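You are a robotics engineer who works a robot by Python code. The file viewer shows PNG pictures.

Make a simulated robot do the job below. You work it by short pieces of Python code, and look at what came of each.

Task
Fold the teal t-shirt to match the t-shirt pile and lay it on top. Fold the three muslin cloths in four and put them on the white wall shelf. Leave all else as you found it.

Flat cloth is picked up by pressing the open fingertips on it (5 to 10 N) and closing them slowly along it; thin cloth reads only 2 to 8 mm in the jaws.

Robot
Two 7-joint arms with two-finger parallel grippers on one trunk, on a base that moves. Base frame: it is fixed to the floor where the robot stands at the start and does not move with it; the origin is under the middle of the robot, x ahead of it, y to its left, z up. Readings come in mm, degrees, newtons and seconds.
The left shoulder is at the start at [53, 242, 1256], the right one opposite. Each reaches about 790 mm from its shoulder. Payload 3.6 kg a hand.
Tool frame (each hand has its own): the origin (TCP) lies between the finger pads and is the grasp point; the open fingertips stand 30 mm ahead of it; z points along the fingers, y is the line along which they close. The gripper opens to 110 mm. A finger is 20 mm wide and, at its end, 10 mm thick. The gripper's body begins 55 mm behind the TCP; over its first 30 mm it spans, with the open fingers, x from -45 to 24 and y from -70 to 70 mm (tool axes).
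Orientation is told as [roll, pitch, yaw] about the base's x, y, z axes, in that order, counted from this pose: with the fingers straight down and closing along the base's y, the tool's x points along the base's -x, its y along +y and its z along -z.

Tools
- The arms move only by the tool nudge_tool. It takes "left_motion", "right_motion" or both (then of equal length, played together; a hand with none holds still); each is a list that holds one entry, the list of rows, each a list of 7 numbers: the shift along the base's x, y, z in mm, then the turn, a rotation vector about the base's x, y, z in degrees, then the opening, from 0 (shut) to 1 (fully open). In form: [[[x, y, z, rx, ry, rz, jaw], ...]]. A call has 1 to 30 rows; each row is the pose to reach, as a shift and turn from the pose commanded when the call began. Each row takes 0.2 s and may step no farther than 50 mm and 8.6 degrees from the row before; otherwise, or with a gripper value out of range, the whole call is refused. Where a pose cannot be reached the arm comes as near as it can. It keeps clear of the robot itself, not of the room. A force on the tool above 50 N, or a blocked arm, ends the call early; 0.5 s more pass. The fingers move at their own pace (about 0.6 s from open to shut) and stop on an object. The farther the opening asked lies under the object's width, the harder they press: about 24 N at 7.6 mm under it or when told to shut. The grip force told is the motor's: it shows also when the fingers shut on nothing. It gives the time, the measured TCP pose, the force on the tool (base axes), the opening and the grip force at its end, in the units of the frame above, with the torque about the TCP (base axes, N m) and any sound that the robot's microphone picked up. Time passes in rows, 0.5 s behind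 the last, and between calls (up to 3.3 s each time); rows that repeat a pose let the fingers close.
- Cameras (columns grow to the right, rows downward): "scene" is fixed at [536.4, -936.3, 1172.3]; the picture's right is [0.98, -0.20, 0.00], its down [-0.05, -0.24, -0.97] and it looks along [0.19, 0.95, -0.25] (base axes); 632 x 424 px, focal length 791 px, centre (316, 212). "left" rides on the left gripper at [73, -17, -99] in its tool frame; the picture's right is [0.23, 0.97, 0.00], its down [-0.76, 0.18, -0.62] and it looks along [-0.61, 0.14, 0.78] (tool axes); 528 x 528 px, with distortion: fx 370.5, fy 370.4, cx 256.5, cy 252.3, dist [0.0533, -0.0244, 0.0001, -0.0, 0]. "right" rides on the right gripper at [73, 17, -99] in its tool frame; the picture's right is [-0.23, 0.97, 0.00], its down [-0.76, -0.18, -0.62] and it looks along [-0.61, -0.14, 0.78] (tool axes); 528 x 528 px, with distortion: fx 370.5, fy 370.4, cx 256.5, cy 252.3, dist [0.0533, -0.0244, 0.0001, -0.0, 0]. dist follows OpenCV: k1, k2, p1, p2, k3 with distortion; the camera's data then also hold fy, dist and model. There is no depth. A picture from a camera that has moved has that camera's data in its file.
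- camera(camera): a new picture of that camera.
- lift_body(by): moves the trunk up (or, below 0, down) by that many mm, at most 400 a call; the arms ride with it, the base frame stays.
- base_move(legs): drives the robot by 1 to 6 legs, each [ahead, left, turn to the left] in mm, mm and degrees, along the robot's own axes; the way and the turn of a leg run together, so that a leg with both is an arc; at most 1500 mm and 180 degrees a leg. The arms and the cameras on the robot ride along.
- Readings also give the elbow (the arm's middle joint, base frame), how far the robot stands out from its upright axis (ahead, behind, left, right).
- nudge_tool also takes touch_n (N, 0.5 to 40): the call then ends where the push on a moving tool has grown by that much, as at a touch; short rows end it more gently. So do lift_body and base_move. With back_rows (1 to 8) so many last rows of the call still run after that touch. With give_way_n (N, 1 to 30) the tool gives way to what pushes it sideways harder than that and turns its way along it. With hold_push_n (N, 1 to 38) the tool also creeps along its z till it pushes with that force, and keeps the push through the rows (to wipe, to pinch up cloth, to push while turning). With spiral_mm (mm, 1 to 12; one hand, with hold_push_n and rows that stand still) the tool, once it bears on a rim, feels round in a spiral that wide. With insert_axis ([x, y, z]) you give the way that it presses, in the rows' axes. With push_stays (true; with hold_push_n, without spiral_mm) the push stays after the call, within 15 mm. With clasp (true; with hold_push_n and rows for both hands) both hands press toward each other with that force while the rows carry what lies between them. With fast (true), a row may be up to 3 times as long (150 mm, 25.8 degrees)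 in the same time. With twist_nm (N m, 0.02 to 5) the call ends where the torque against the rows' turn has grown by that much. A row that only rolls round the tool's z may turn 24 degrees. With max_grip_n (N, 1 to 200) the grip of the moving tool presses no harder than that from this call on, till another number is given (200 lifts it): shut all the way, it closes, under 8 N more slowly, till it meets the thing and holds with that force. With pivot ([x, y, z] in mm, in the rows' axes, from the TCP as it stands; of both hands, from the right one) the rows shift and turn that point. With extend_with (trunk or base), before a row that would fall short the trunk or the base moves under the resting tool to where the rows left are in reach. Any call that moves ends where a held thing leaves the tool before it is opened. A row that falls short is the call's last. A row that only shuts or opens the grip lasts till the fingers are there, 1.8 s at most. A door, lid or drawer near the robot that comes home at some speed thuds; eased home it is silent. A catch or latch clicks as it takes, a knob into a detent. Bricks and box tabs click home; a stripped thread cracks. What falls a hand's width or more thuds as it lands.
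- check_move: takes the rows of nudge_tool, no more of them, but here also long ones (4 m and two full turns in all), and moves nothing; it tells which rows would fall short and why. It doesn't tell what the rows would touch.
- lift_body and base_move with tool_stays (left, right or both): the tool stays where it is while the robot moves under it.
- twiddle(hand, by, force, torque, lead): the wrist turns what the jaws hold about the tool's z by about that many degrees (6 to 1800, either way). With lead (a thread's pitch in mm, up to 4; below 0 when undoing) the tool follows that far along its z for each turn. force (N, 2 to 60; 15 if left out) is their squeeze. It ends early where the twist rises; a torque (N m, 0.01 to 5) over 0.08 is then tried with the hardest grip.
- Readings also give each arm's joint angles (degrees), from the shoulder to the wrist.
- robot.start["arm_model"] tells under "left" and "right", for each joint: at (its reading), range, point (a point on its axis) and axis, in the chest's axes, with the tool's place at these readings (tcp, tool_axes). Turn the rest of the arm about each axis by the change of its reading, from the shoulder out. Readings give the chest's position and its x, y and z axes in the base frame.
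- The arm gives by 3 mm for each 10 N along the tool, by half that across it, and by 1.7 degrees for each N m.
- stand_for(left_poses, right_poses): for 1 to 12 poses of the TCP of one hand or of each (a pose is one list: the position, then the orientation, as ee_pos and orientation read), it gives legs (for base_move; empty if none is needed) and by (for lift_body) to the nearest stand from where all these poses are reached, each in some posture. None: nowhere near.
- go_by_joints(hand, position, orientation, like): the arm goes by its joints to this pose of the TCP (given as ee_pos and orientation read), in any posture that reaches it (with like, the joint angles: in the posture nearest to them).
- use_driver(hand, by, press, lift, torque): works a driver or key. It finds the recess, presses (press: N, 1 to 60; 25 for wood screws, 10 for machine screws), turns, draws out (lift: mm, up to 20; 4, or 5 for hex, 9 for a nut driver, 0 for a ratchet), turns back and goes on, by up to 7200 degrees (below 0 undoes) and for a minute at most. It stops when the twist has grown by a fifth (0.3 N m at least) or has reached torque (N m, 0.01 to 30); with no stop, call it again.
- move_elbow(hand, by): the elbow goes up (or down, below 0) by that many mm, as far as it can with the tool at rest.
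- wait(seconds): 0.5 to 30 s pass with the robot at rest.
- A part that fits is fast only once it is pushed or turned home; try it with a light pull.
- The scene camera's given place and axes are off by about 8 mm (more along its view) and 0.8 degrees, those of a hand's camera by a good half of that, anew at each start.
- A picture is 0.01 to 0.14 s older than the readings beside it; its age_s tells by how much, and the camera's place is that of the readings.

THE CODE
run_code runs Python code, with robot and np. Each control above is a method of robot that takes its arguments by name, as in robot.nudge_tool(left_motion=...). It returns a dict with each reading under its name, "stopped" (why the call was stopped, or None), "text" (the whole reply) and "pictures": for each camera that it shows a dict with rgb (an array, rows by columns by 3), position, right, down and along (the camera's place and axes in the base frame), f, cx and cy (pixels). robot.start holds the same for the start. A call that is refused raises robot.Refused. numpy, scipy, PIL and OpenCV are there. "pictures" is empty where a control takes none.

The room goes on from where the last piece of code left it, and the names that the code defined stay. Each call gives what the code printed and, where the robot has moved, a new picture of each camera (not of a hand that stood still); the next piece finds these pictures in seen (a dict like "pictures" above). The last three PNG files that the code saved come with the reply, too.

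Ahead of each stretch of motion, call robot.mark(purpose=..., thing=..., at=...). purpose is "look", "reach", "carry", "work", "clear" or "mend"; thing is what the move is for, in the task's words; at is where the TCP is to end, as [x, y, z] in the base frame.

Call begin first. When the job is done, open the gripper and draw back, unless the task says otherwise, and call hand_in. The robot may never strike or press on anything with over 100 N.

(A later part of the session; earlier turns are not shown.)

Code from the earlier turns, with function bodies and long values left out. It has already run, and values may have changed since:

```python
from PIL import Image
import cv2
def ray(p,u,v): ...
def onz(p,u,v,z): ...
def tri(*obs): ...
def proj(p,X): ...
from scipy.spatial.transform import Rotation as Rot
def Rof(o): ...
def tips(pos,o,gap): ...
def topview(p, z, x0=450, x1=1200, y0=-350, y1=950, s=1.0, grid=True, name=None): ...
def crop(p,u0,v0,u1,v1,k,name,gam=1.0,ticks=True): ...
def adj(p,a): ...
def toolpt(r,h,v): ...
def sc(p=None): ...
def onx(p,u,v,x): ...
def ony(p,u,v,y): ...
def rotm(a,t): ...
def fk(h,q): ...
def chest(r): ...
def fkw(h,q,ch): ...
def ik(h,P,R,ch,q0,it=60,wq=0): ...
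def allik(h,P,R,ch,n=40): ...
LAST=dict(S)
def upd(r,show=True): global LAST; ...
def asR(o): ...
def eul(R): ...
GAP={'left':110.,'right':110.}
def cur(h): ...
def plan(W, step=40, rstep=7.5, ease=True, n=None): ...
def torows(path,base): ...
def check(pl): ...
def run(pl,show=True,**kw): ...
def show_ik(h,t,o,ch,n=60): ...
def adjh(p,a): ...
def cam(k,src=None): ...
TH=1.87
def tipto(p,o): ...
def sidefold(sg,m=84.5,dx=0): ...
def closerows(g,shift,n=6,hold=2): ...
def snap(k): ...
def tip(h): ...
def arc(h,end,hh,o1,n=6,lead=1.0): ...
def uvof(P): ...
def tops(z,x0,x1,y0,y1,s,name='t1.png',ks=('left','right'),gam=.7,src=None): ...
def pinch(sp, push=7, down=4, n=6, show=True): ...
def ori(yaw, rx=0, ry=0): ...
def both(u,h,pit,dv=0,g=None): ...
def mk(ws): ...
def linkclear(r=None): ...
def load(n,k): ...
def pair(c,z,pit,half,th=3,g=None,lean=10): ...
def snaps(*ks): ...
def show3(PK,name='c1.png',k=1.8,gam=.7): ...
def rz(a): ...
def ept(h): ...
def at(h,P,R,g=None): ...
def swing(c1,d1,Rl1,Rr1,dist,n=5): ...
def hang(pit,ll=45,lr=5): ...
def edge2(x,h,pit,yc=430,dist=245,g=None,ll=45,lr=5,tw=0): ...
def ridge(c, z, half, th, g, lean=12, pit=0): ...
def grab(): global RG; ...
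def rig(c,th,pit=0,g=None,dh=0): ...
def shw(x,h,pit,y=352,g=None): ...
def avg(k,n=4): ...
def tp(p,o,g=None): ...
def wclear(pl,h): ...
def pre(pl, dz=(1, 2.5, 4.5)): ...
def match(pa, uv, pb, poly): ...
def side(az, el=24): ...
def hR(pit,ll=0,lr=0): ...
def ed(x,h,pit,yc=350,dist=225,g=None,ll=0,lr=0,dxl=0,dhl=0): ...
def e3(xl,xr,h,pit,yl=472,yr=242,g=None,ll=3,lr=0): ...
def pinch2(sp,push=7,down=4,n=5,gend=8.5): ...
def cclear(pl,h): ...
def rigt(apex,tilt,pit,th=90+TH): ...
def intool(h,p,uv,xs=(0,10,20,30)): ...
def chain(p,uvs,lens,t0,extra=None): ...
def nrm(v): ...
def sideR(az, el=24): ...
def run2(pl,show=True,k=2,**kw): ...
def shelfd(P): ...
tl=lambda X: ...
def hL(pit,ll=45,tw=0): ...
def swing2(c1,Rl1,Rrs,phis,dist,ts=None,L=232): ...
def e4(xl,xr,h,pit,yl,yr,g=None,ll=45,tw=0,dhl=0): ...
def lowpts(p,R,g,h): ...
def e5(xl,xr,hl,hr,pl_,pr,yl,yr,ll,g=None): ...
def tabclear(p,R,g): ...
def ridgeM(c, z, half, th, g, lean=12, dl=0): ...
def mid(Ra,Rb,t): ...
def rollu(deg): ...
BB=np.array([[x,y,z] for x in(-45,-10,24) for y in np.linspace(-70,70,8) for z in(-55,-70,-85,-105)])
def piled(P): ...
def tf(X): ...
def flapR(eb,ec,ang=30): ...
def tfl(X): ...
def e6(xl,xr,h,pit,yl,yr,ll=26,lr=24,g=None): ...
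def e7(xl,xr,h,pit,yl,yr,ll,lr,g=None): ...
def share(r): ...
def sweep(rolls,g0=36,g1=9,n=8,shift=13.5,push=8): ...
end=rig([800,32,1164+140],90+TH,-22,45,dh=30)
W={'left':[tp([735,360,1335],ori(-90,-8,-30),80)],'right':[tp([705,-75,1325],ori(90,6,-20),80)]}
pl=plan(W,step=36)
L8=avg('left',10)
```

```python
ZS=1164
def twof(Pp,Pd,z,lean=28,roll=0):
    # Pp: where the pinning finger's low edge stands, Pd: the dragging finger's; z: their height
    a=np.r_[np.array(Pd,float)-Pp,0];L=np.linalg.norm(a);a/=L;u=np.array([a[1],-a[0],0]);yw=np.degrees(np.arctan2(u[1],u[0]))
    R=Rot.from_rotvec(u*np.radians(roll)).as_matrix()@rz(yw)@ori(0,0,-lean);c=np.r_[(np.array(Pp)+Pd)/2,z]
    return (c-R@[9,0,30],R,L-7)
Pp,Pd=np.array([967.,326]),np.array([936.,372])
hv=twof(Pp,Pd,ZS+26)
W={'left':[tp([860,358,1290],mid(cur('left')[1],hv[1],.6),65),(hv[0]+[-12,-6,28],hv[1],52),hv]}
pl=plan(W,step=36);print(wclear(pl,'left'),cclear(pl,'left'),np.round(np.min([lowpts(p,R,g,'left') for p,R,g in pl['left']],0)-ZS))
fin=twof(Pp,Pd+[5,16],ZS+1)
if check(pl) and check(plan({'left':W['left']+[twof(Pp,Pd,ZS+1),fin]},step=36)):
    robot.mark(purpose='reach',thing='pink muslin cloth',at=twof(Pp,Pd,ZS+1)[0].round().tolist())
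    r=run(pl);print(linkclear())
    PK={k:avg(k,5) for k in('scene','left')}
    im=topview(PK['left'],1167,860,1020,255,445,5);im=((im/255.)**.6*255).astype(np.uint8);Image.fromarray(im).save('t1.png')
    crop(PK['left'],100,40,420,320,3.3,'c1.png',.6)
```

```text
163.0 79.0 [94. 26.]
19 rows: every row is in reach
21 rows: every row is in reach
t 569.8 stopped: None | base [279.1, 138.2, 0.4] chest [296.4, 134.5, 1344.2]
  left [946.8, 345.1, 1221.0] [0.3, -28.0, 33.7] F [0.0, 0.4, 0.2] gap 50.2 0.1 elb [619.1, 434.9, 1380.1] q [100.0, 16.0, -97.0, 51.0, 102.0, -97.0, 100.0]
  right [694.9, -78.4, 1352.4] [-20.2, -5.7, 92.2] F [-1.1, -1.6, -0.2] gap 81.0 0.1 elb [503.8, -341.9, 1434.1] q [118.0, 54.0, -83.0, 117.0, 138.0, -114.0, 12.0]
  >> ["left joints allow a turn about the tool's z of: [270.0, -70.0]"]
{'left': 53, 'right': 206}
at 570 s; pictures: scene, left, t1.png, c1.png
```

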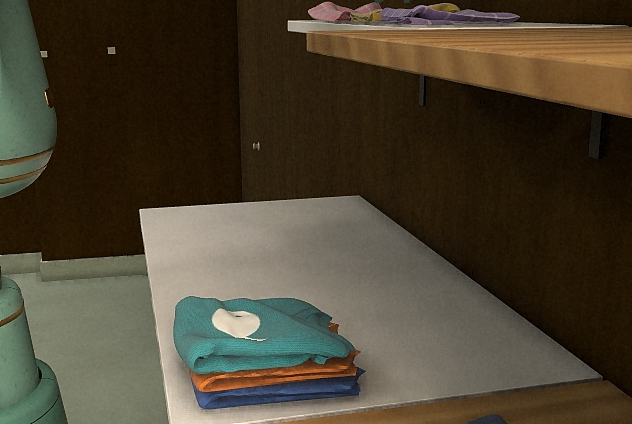

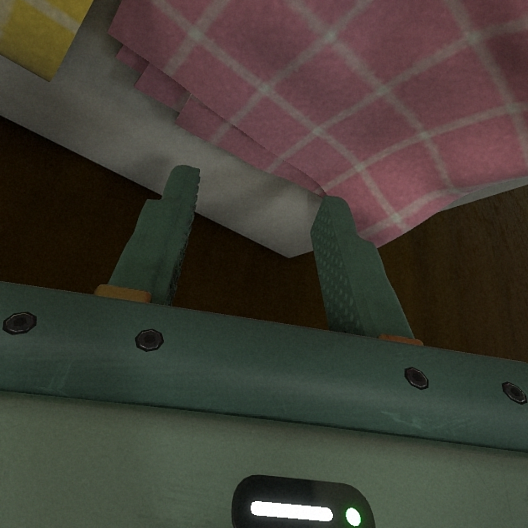

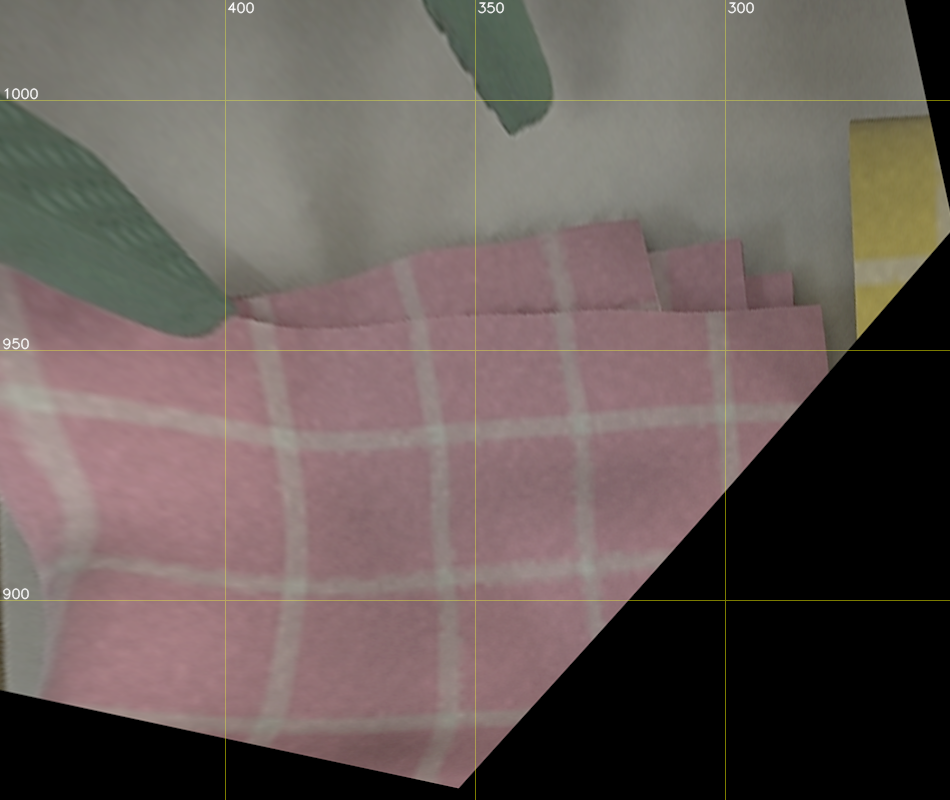

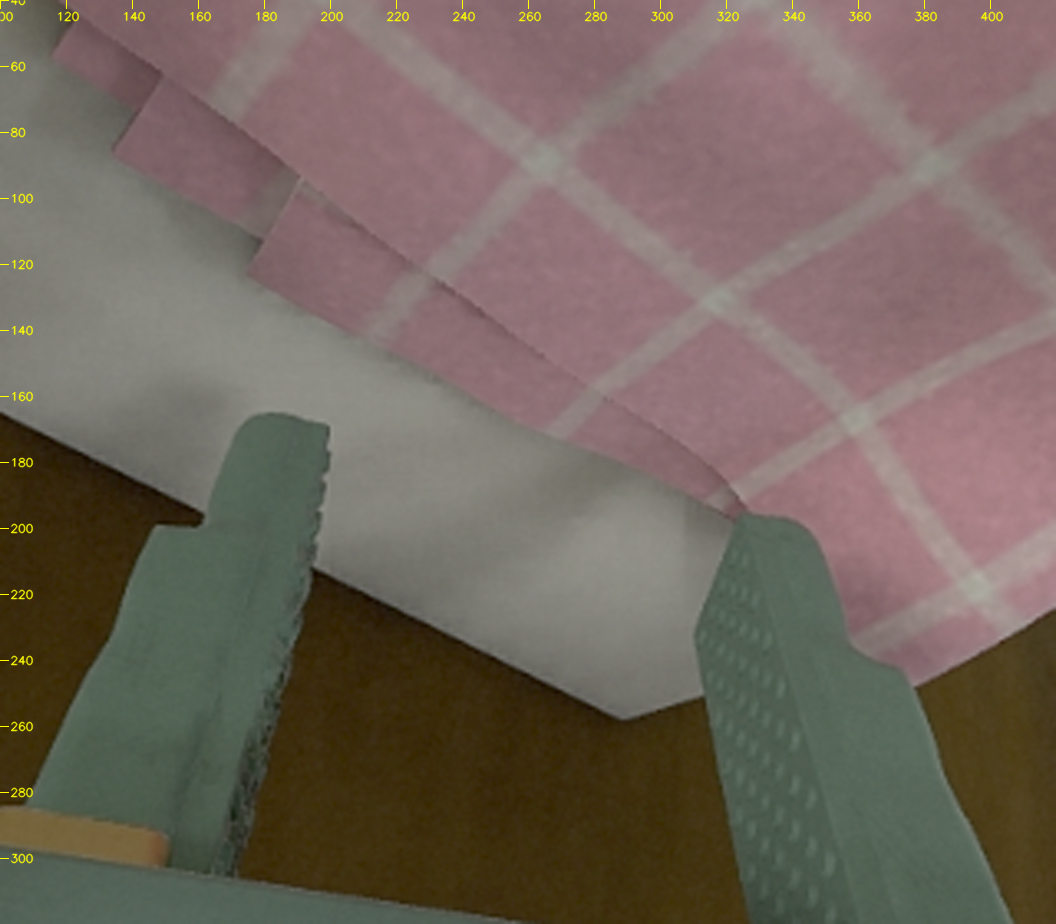

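```python
print(onz(PK['left'],198,169,ZS+26).round(1),onz(PK['left'],183,165,ZS+26).round(1),onz(PK['left'],328,197,ZS+26).round(1))
Pp,Pd=np.array([966.,326]),np.array([935.,373])
robot.mark(purpose='work',thing='pink muslin cloth',at=twof(Pp,Pd+[5,16],ZS+1)[0].round().tolist())
r=run({'left':[twof(Pp,Pd,ZS+z,roll=.6) for z in(17,10,7)]},show=False)
f0=np.array(r['left_force']);q0=np.array(r['left_wrist_torque'])
r=upd(robot.nudge_tool(left_motion=[[[0,0,-min(i,2)*1.2,0,0,0,GAP['left']/110] for i in range(1,6)]],hold_push_n=7))
def share1(r):
    Rc=cur('left')[1];a=nrm(Rc[:,1]*[1,1,0]);u=np.array([a[1],-a[0],0]);df=np.array(r['left_force'])-f0;dq=np.array(r['left_wrist_torque'])-q0
    print('dF',df.round(1),'dT',dq.round(2),'load offset toward drag finger',round((dq@u*1000-31*(df@a))/max(df[2],.5),1),'low edge',(cur('left')[0]+Rc@[9,0,30]).round(1))
share1(r)
PK={k:avg(k,3) for k in('left',)};crop(PK['left'],100,40,420,320,3.3,'c1.png',.6);
```

```text
[ 965.1  325.8 1190. ] [ 967.8  320.7 1190. ] [ 936.8  371.  1190. ]
t 572.5 stopped: None | base [279.1, 138.3, 0.4] chest [295.5, 134.1, 1344.2]
  left [947.5, 347.0, 1197.2] [0.5, -28.1, 33.1] F [-1.3, 0.6, 6.9] gap 47.5 1.1 elb [620.0, 436.9, 1367.0] q [98.0, 16.0, -97.0, 52.0, 99.0, -95.0, 99.0]
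  right [693.9, -78.7, 1352.4] [-20.3, -5.7, 92.2] F [-0.8, -1.5, -0.1] gap 81.0 0.1 elb [503.8, -341.9, 1434.1] q [118.0, 54.0, -83.0, 117.0, 138.0, -114.0, 12.0]
  >> ["left joints allow a turn about the tool's z of: [270.0, -70.0]"]
dF [-0.8  0.3  6.9] dT [-0.04 -0.01 -0.02] load offset toward drag finger -8.7 low edge [ 952.5  350.6 1166.5]
at 573 s; pictures: scene, left, c1.png
```

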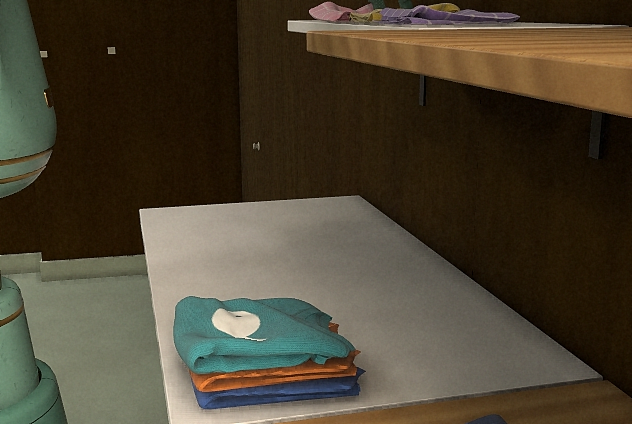

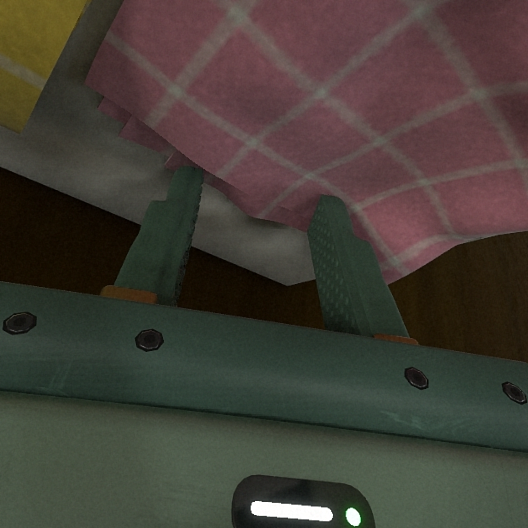

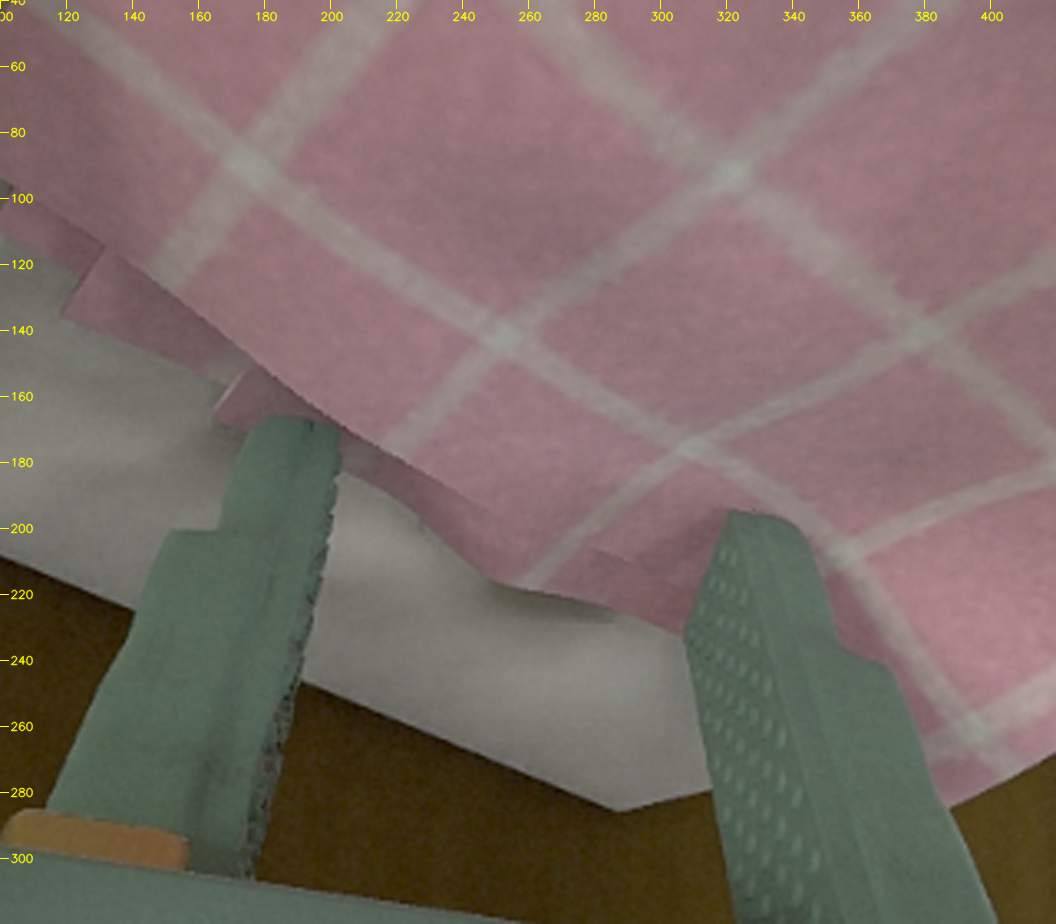

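```python
pc,Rc,_=cur('left');c=pc+Rc@[9,0,30];a=nrm(Rc[:,1]*[1,1,0]);Lc=47.5+7
Pp2=(c-a*Lc/2)[:2];Pd2=(c+a*Lc/2)[:2];print(Pp2.round(1),Pd2.round(1))
b0=twof(Pp2,Pd2,c[2],roll=.5)
ws=[twof(Pp2,Pd2+np.array([1,21])*f,c[2],roll=.5-.2*f) for f in(.18,.36,.54,.72,.88,1,1)]
r=upd(robot.nudge_tool(left_motion=[torows(ws,b0)],hold_push_n=6));GAP['left']=ws[-1][2];share1(r)
PK={k:avg(k,4) for k in('scene','left')};crop(PK['left'],40,20,460,320,2.6,'c1.png',.6)
im=topview(PK['left'],1168,860,1020,255,445,5);im=((im/255.)**.6*255).astype(np.uint8);Image.fromarray(im).save('t1.png')
```

```text
[967.5 327.8] [937.6 373.4]
t 574.2 stopped: None | base [279.1, 138.2, 0.4] chest [295.7, 134.1, 1344.2]
  left [946.9, 357.1, 1197.2] [0.2, -28.2, 23.4] F [-0.3, -1.1, 5.3] gap 65.5 0.0 elb [614.1, 464.9, 1364.1] q [97.0, 21.0, -95.0, 58.0, 97.0, -90.0, 89.0]
  right [694.2, -78.7, 1352.4] [-20.3, -5.7, 92.2] F [-1.2, -1.4, -0.1] gap 81.0 0.1 elb [503.8, -341.9, 1434.1] q [118.0, 54.0, -83.0, 117.0, 138.0, -114.0, 12.0]
  >> ["left joints allow a turn about the tool's z of: [260.0, -80.0]"]
dF [ 0.2 -1.4  5.3] dT [0.   0.05 0.03] load offset toward drag finger 11.7 low edge [ 952.6  359.7 1166.5]
at 574 s; pictures: scene, left, c1.png, t1.png
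```

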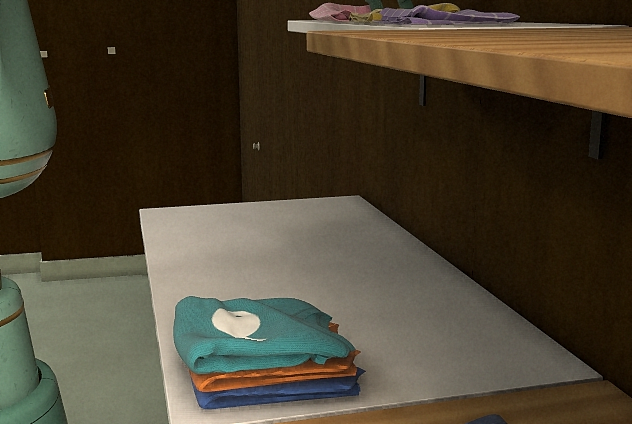

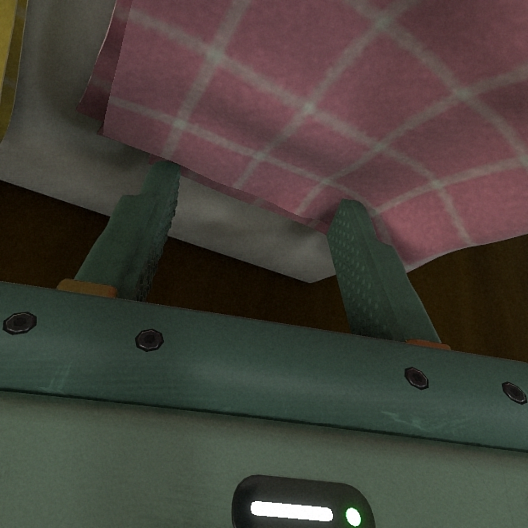

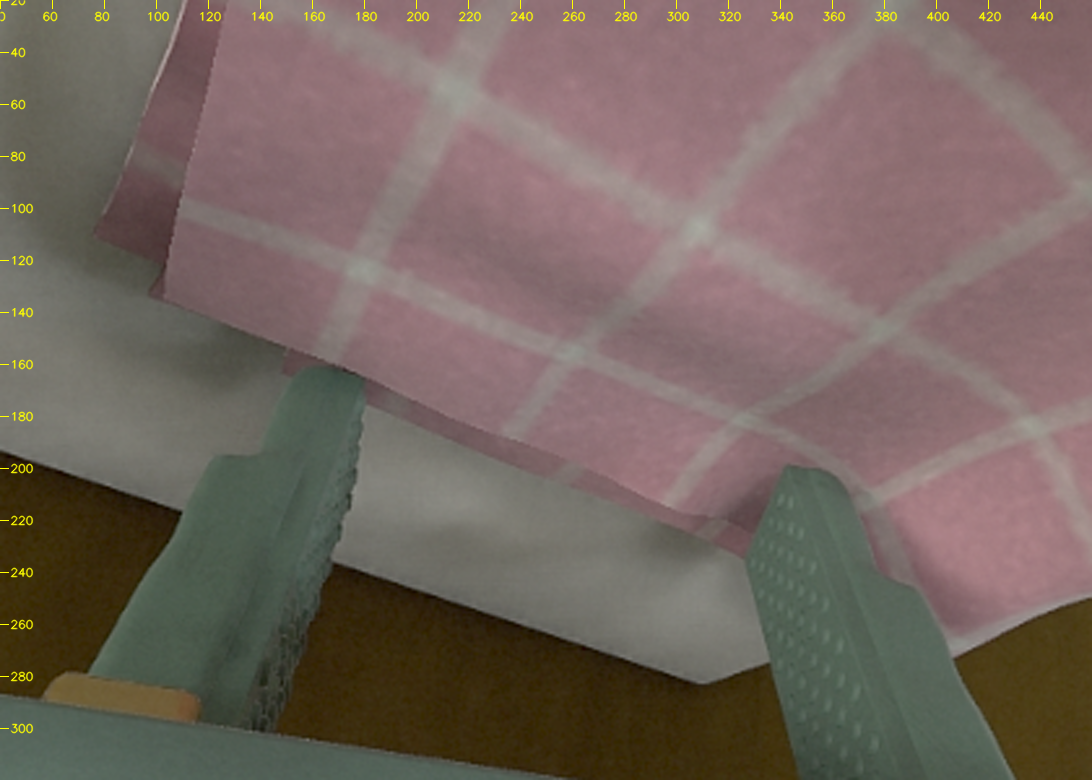

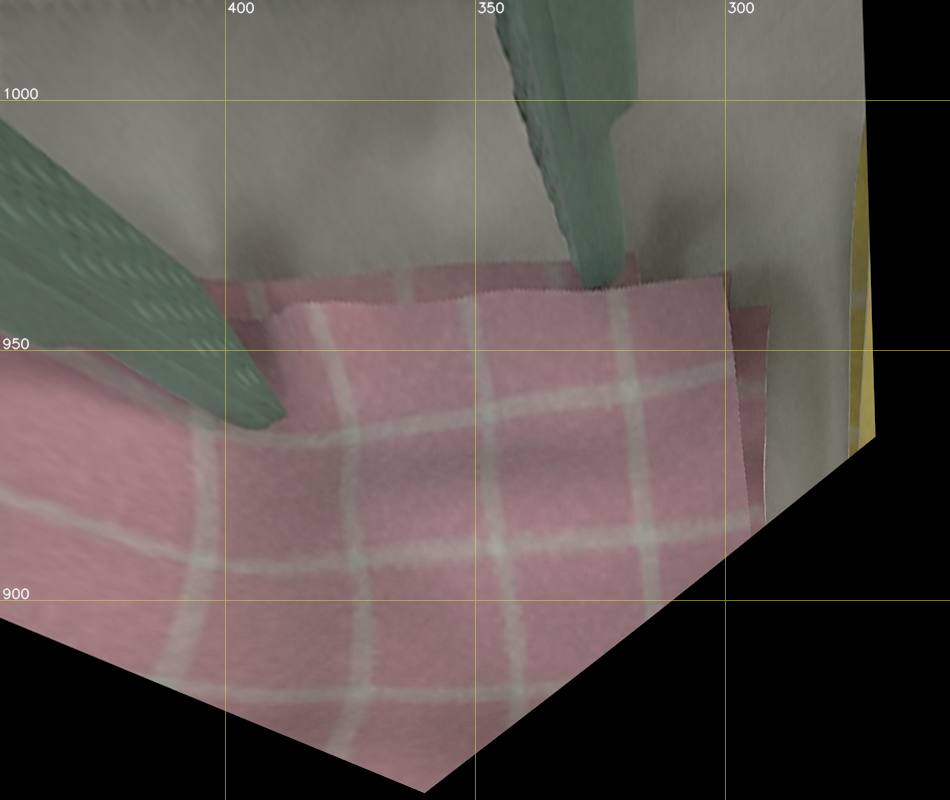

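```python
pc,Rc,gc=cur('left');Re=rz(10)@ori(0,0,-22)
W={'left':[(pc+[1.5,.5,7],Rc,gc),(pc+[-4,-3,32],Rc,gc),tp([900,315,1222],mid(Rc,Re,.6),50),tp([852,262,1215],Re,40)]}
pl=plan(W,step=24)
if check(pl):
    robot.mark(purpose='clear',thing='pink muslin cloth',at=W['left'][-1][0].round().tolist())
    r=run(pl);print(linkclear())
    PK={k:avg(k,5) for k in('scene','left','right')}
    im=topview(PK['left'],1167,800,1020,170,450,4);im=((im/255.)**.6*255).astype(np.uint8);Image.fromarray(im).save('t1.png')
    crop(PK['left'],60,40,500,330,2.6,'c1.png',.6);crop(PK['scene'],300,0,460,35,8,'c3.png',.7)
```

```text
9 rows: every row is in reach
t 576.5 stopped: None | base [279.1, 138.2, 0.4] chest [296.3, 134.4, 1344.3]
  left [841.4, 262.2, 1240.2] [0.1, -21.8, 10.3] F [0.2, 0.4, 0.5] gap 40.0 0.1 elb [602.9, 484.1, 1401.1] q [104.0, 25.0, -94.0, 86.0, 112.0, -102.0, 103.0]
  right [694.8, -78.3, 1352.3] [-20.2, -5.7, 92.2] F [-1.3, -1.3, 0.4] gap 81.0 0.1 elb [503.8, -341.9, 1434.1] q [118.0, 54.0, -83.0, 117.0, 138.0, -114.0, 12.0]
  >> ["left joints allow a turn about the tool's z of: [280.0, -90.0]"]
{'left': 74, 'right': 206}
at 577 s; pictures: scene, left, t1.png, c1.png, c3.png
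```

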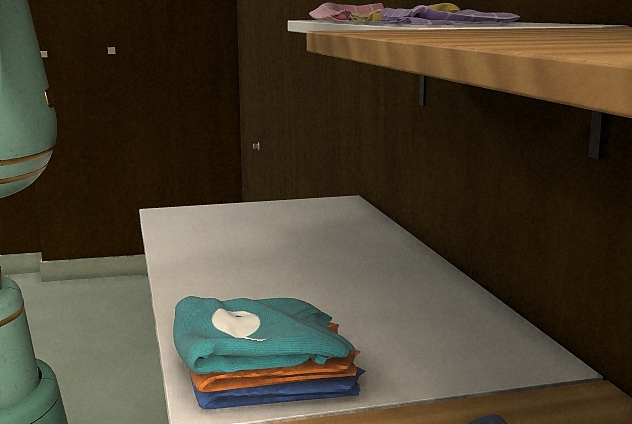

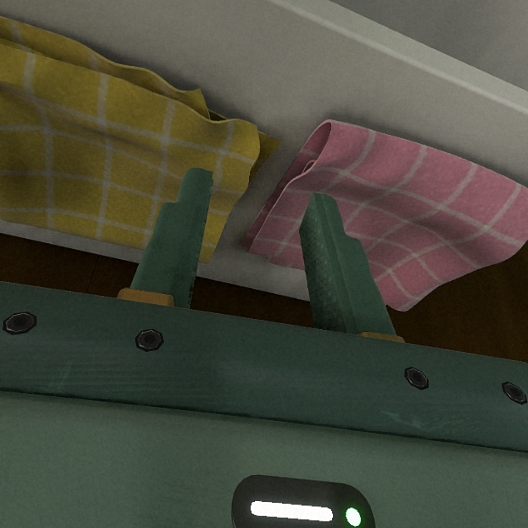

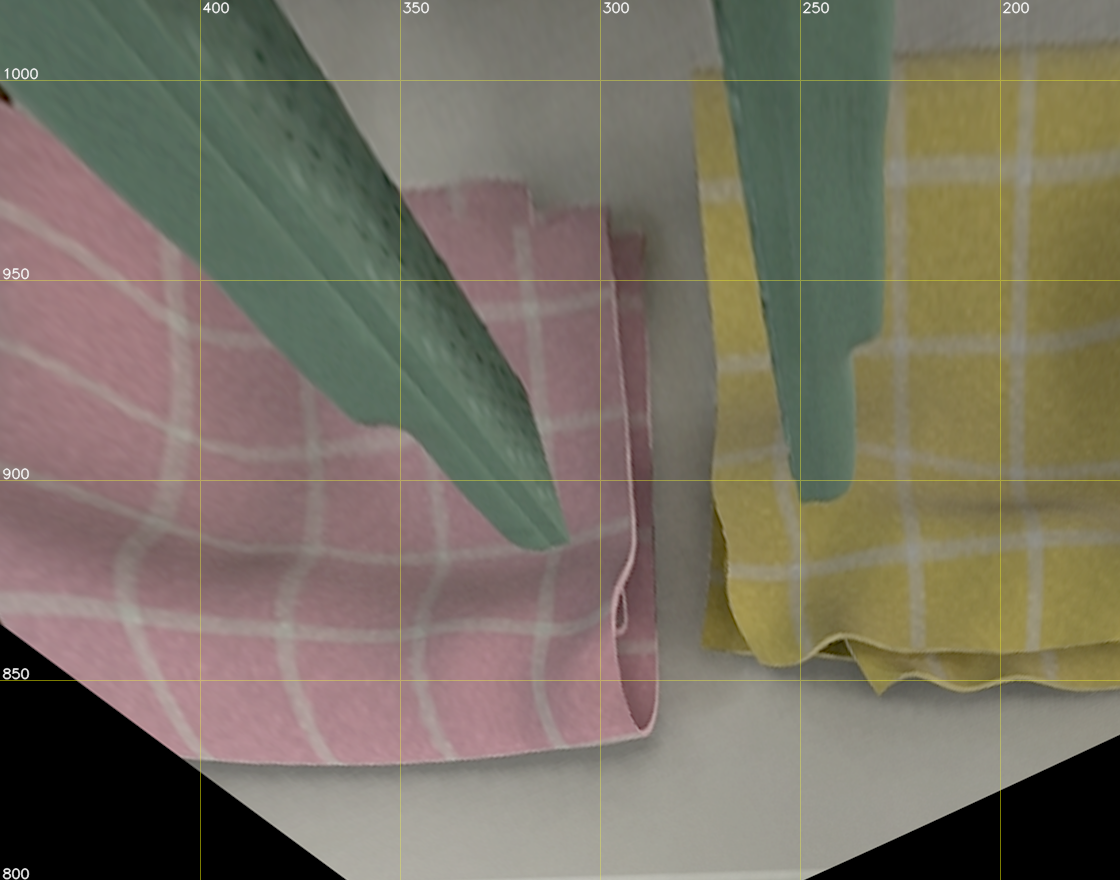

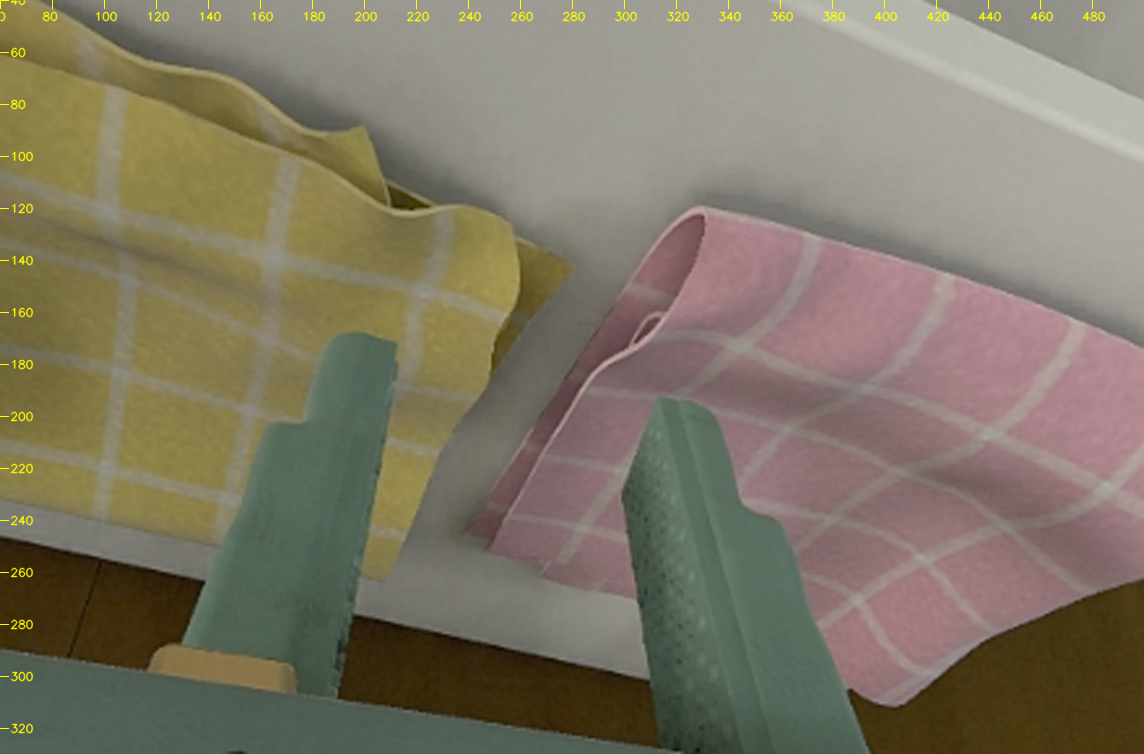

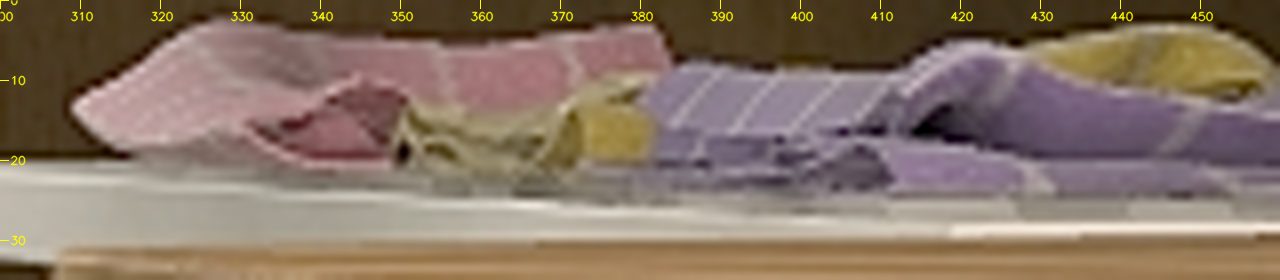

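```python
L9=PK['left'];crop(L8,225,140,285,255,8,'c2.png',.55);crop(L9,0,0,300,200,3.8,'c1.png',.6)
print(L9['position'],L8['position'])
print('B',onz(L9,280,141,ZS+1.5).round(1),'bottom edge',onz(L9,227,118,ZS+1.5).round(1),onz(L9,210,109,ZS+1.5).round(1),'side',onz(L9,250,184,ZS+1.5).round(1))
for nm,uv in(('A',(200,88.5)),('line1',(160,78)),('crest',(143,68)),('line2',(92,51)),('topedge',(173,100)),('topcorner',(256,125))):
    print(nm,[(z,onz(L9,*uv,ZS+z)[:2].round().tolist(),proj(L8,[onz(L9,*uv,ZS+z)]).round(1)[0].tolist()) for z in(2,7,12,17)])
```

```text
[ 736.41313684  223.96750486 1306.32912664] [ 659.01568226  455.19660343 1429.76515852]
B [ 858.9  274.4 1165.5] bottom edge [ 857.2  246.1 1165.5] [ 855.9  237.4 1165.5] side [ 895.9  272.7 1165.5]
A [(2, [847.0, 230.0], [245.3, 177.2]), (7, [843.0, 230.0], [244.1, 180.8]), (12, [839.0, 230.0], [242.9, 184.5]), (17, [835.0, 230.0], [241.6, 188.2])]
line1 [(2, [850.0, 214.0], [244.3, 189.6]), (7, [846.0, 214.0], [243.2, 192.8]), (12, [842.0, 214.0], [242.0, 196.1]), (17, [838.0, 215.0], [240.8, 199.4])]
crest [(2, [848.0, 206.0], [241.8, 195.1]), (7, [844.0, 207.0], [240.7, 198.1]), (12, [840.0, 208.0], [239.6, 201.2]), (17, [836.0, 208.0], [238.5, 204.3])]
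line2 [(2, [850.0, 187.0], [239.6, 208.6]), (7, [846.0, 188.0], [238.6, 211.2]), (12, [842.0, 189.0], [237.6, 213.8]), (17, [838.0, 191.0], [236.6, 216.6])]
topedge [(2, [858.0, 221.0], [252.5, 183.3]), (7, [854.0, 221.0], [251.2, 186.6]), (12, [850.0, 221.0], [249.8, 190.0]), (17, [845.0, 221.0], [248.4, 193.6])]
topcorner [(2, [855.0, 260.0], [257.7, 152.2]), (7, [850.0, 259.0], [256.1, 156.6]), (12, [846.0, 257.0], [254.5, 161.1]), (17, [842.0, 256.0], [252.9, 165.7])]
at 577 s; pictures: c2.png, c1.png
```

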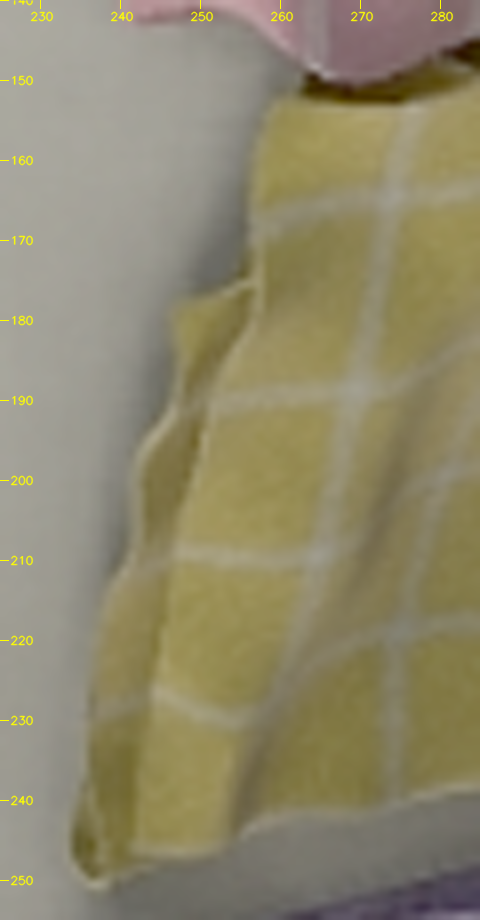

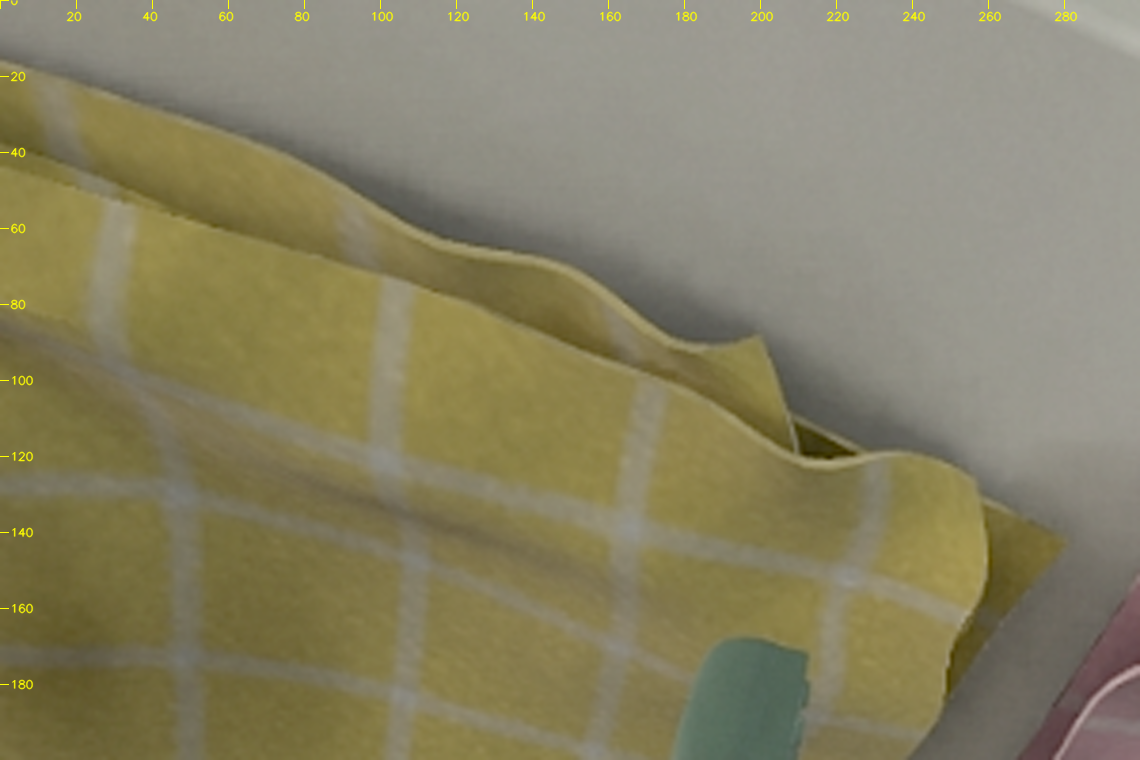

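```python
RA=ori(-90,0,0);RP=rz(25)@ori(0,0,-55)
def pinpose(P,h,g=0): return (np.r_[P,ZS+h]-RP@[9,0,30],RP,g)
W={'left':[tp([848,238,ZS+58],mid(cur('left')[1],RA,.55),36),tp([859,205,ZS+32],RA,33)],
   'right':[tp([745,40,1285],mid(cur('right')[1],RP,.55),30),pinpose([800,143],42)]}
pl=plan(W,step=32);print([(wclear(pl,h),cclear(pl,h),min(shelfd(p+BB@R.T).min().round() for p,R,g in pl[h])) for h in pl])
W_={'left':W['left']+[tp([872,205,ZS+3],RA,0),tp([877,207,ZS+36],RA,0),tp([885,225,ZS+36],RA,0)],'right':W['right']+[W['right'][-1],W['right'][-1],pinpose([858,168],2)]}
p_=pinpose([858,168],2);print('pin pose: body',shelfd(p_[0]+BB@RP.T).min().round(),'camera',(p_[0]+RP@[73,17,-99]).round())
if check(pl) and check(plan(W_,step=32)):
    robot.mark(purpose='mend',thing='yellow muslin cloth',at=[859,205,1197])
    r=run(pl);print(linkclear())
    PK={k:avg(k,4) for k in('scene','left','right')}
    crop(PK['left'],120,60,420,320,3.3,'c1.png',.6);crop(PK['right'],60,40,528,330,2.4,'c2.png',.6)
```

```text
[(np.float64(191.0), np.float64(123.0), np.float64(116.0)), (np.float64(177.0), np.float64(120.0), np.float64(89.0))]
pin pose: body 37.0 camera [ 722.  123. 1188.]
16 rows: every row is in reach
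20 rows: every row is in reach
t 580.6 stopped: None | base [279.1, 138.3, 0.4] chest [296.3, 134.6, 1344.7]
  left [858.9, 205.2, 1225.2] [0.0, 0.0, -90.1] F [0.2, 0.1, 0.3] gap 34.0 0.0 elb [627.0, 370.0, 1362.8] q [95.0, 4.0, -76.0, 46.0, 127.0, -127.0, -4.0]
  right [782.0, 135.0, 1231.1] [-0.3, -54.5, 25.0] F [-1.8, -1.9, -0.4] gap 0.0 8.5 elb [611.2, -218.0, 1337.0] q [91.0, 26.0, -89.0, 116.0, 62.0, -84.0, 98.0]
  >> ["left joints allow a turn about the tool's z of: [180.0, -200.0]", "right joints allow a turn about the tool's z of: [120.0, -320.0]"]
{'left': 63, 'right': 63}
at 581 s; pictures: scene, right, left, c1.png, c2.png
```

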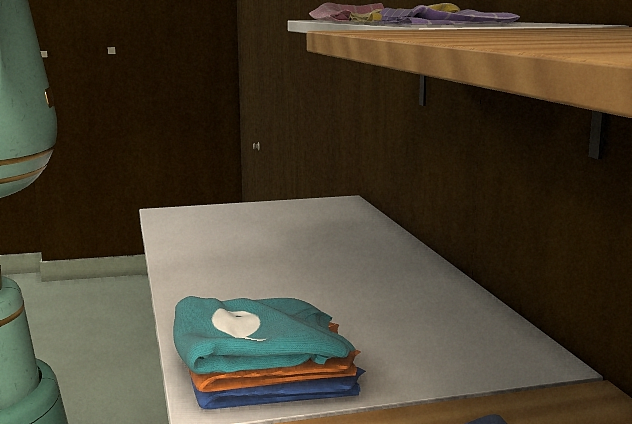

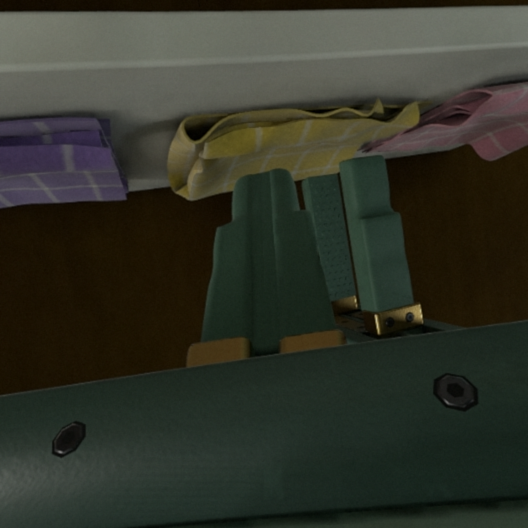

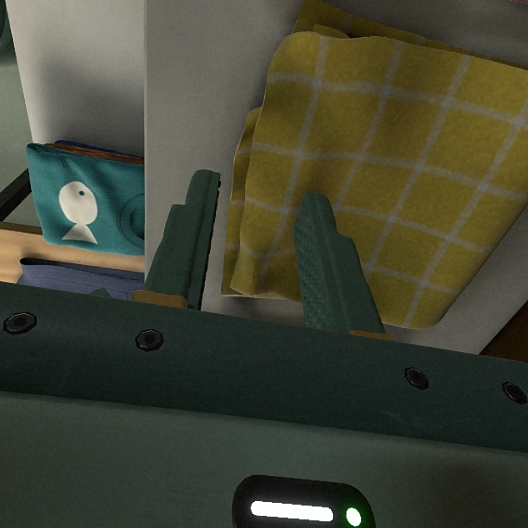

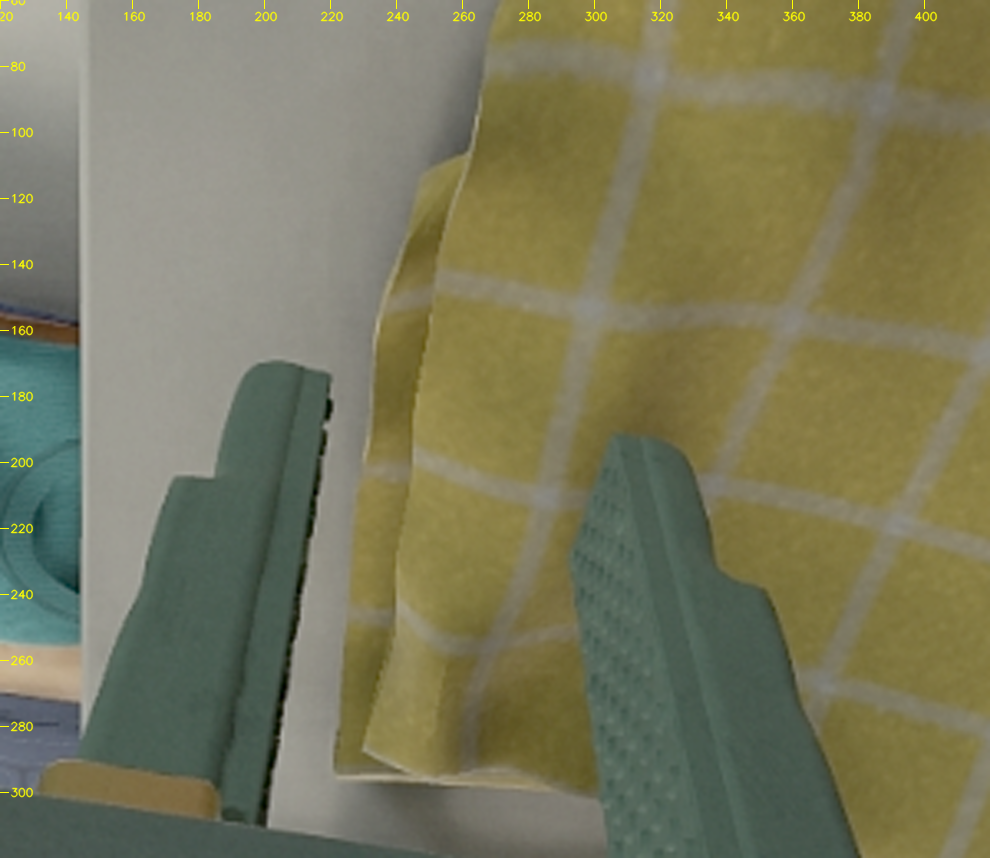

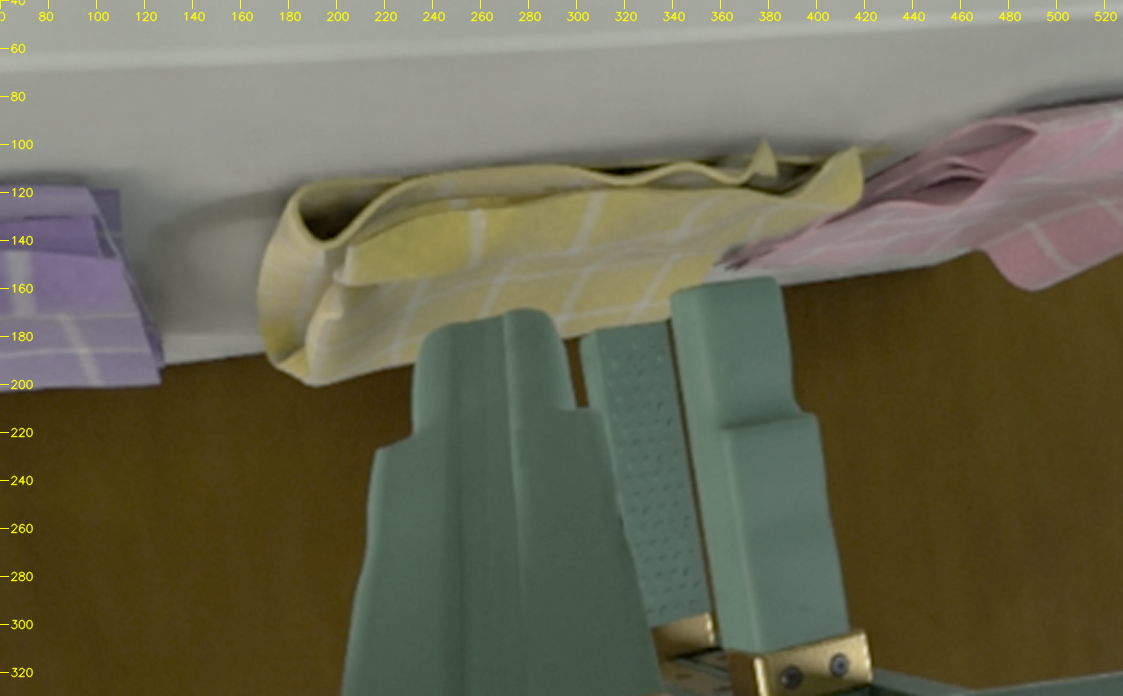

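```python
RA=ori(-90,0,-1)
robot.mark(purpose='work',thing='yellow muslin cloth',at=[871,205,1197])
r=run({'left':[tp([858,205,ZS+z],RA,34) for z in(22,12,8)]},show=False)
f0=np.array(r['left_force']);q0=np.array(r['left_wrist_torque'])
r=upd(robot.nudge_tool(left_motion=[[[0,0,-min(i,2)*1.5,0,0,0,34/110] for i in range(1,6)]],hold_push_n=4),False)
print(r['left_ee_pos'],np.array(r['left_force'])-f0,np.array(r['left_wrist_torque'])-q0)
PK={k:avg(k,3) for k in('left','right')}
crop(PK['left'],160,90,360,300,4,'c1.png',.6);crop(PK['right'],160,70,450,200,4,'c2.png',.6);
```

```text
[858.0, 204.4, 1196.2] [0.  0.2 3.1] [-0.01 -0.02 -0.02]
at 583 s; pictures: scene, left, c1.png, c2.png
```

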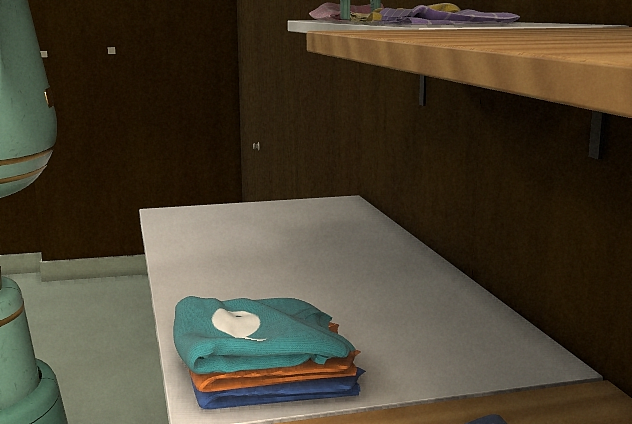

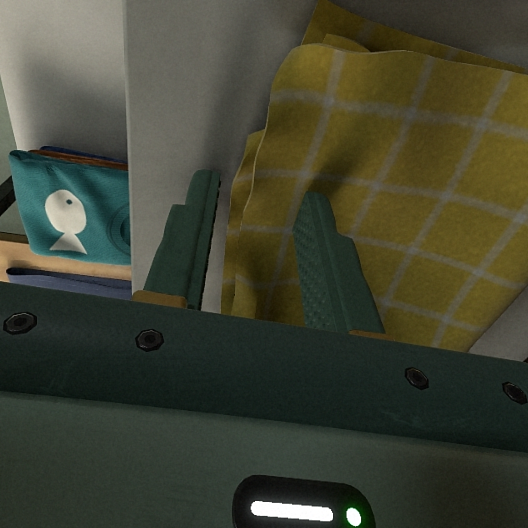

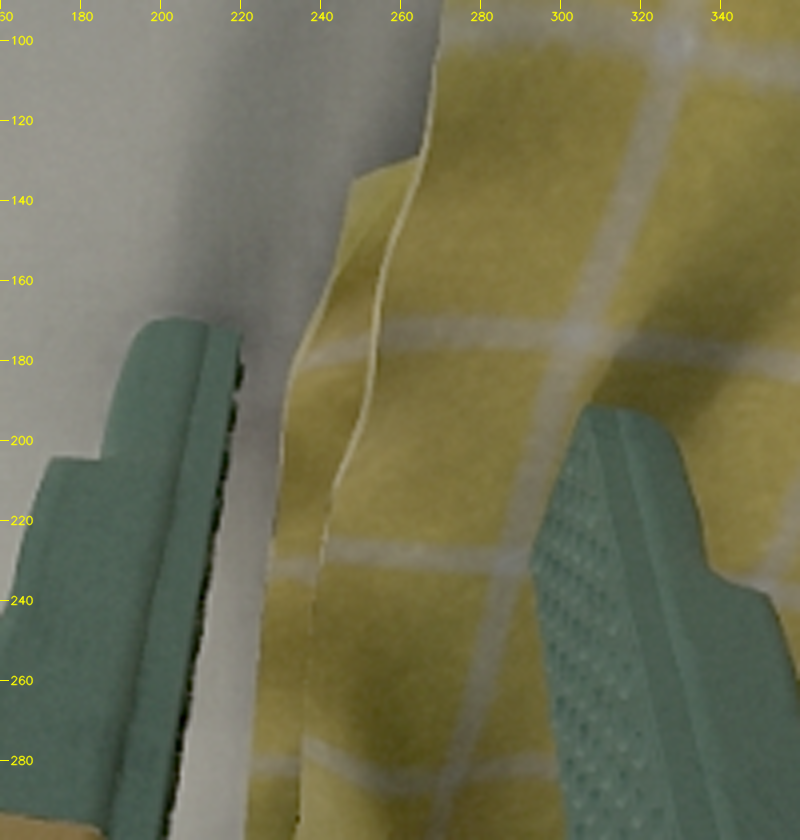

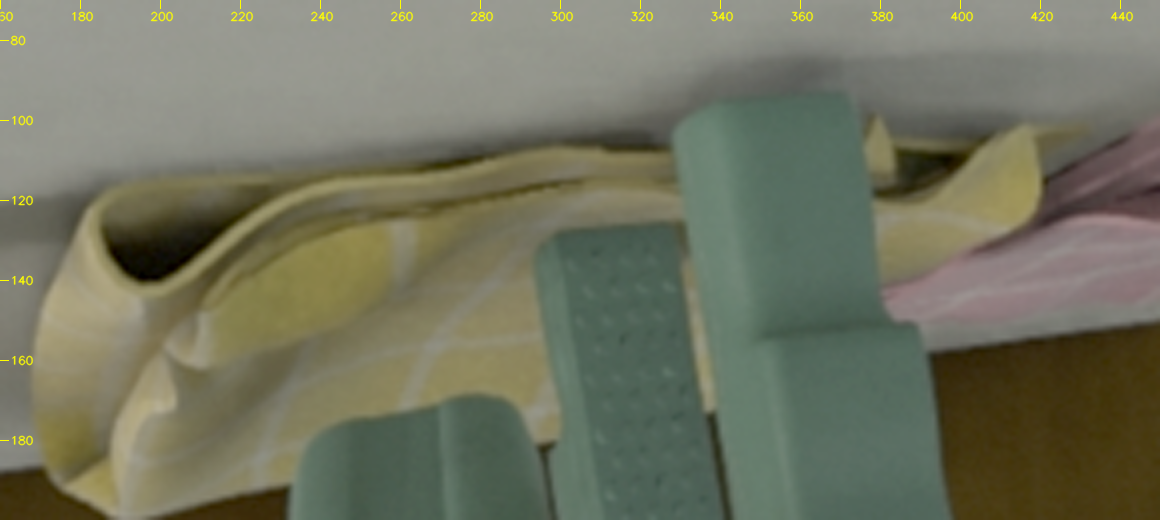

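```python
import inspect
print(GAP)
print(cur('left'),cur('right'))
```

```text
{'left': 34, 'right': np.float64(0.0)}
(array([ 858. ,  204.4, 1196.2]), array([[ 0.00174532,  0.99984628,  0.01744629],
       [ 0.99999238, -0.00168414, -0.00352057],
       [-0.00349065,  0.0174523 , -0.9998416 ]]), 34) (array([ 781.7,  134.6, 1231.3]), array([[-0.52586648, -0.42033346,  0.7394486 ],
       [-0.24633386,  0.90736461,  0.34060107],
       [-0.81411552, -0.00304054, -0.580695  ]]), np.float64(0.0))
at 583 s; pictures: none, as the robot has not moved
```

```python
pl_=avg('left',4);pr_=avg('right',4);ps_=avg('scene',4)
Image.fromarray(cv2.resize(pl_['rgb'],None,fx=1.6,fy=1.6,interpolation=cv2.INTER_CUBIC)).save('a.png')
Image.fromarray(cv2.resize(pr_['rgb'][::-1,::-1],None,fx=1.8,fy=1.8,interpolation=cv2.INTER_CUBIC)).save('b.png')
Image.fromarray(cv2.resize(ps_['rgb'],None,fx=1.6,fy=1.6,interpolation=cv2.INTER_CUBIC)).save('c.png')
print(LAST['left_force'],LAST['right_force'],LAST['left_finger_gap'])
```

```text
[0.2, -0.1, 3.5] [-1.7, -1.9, -0.4] 34.0
at 583 s; pictures: a.png, b.png, c.png
```

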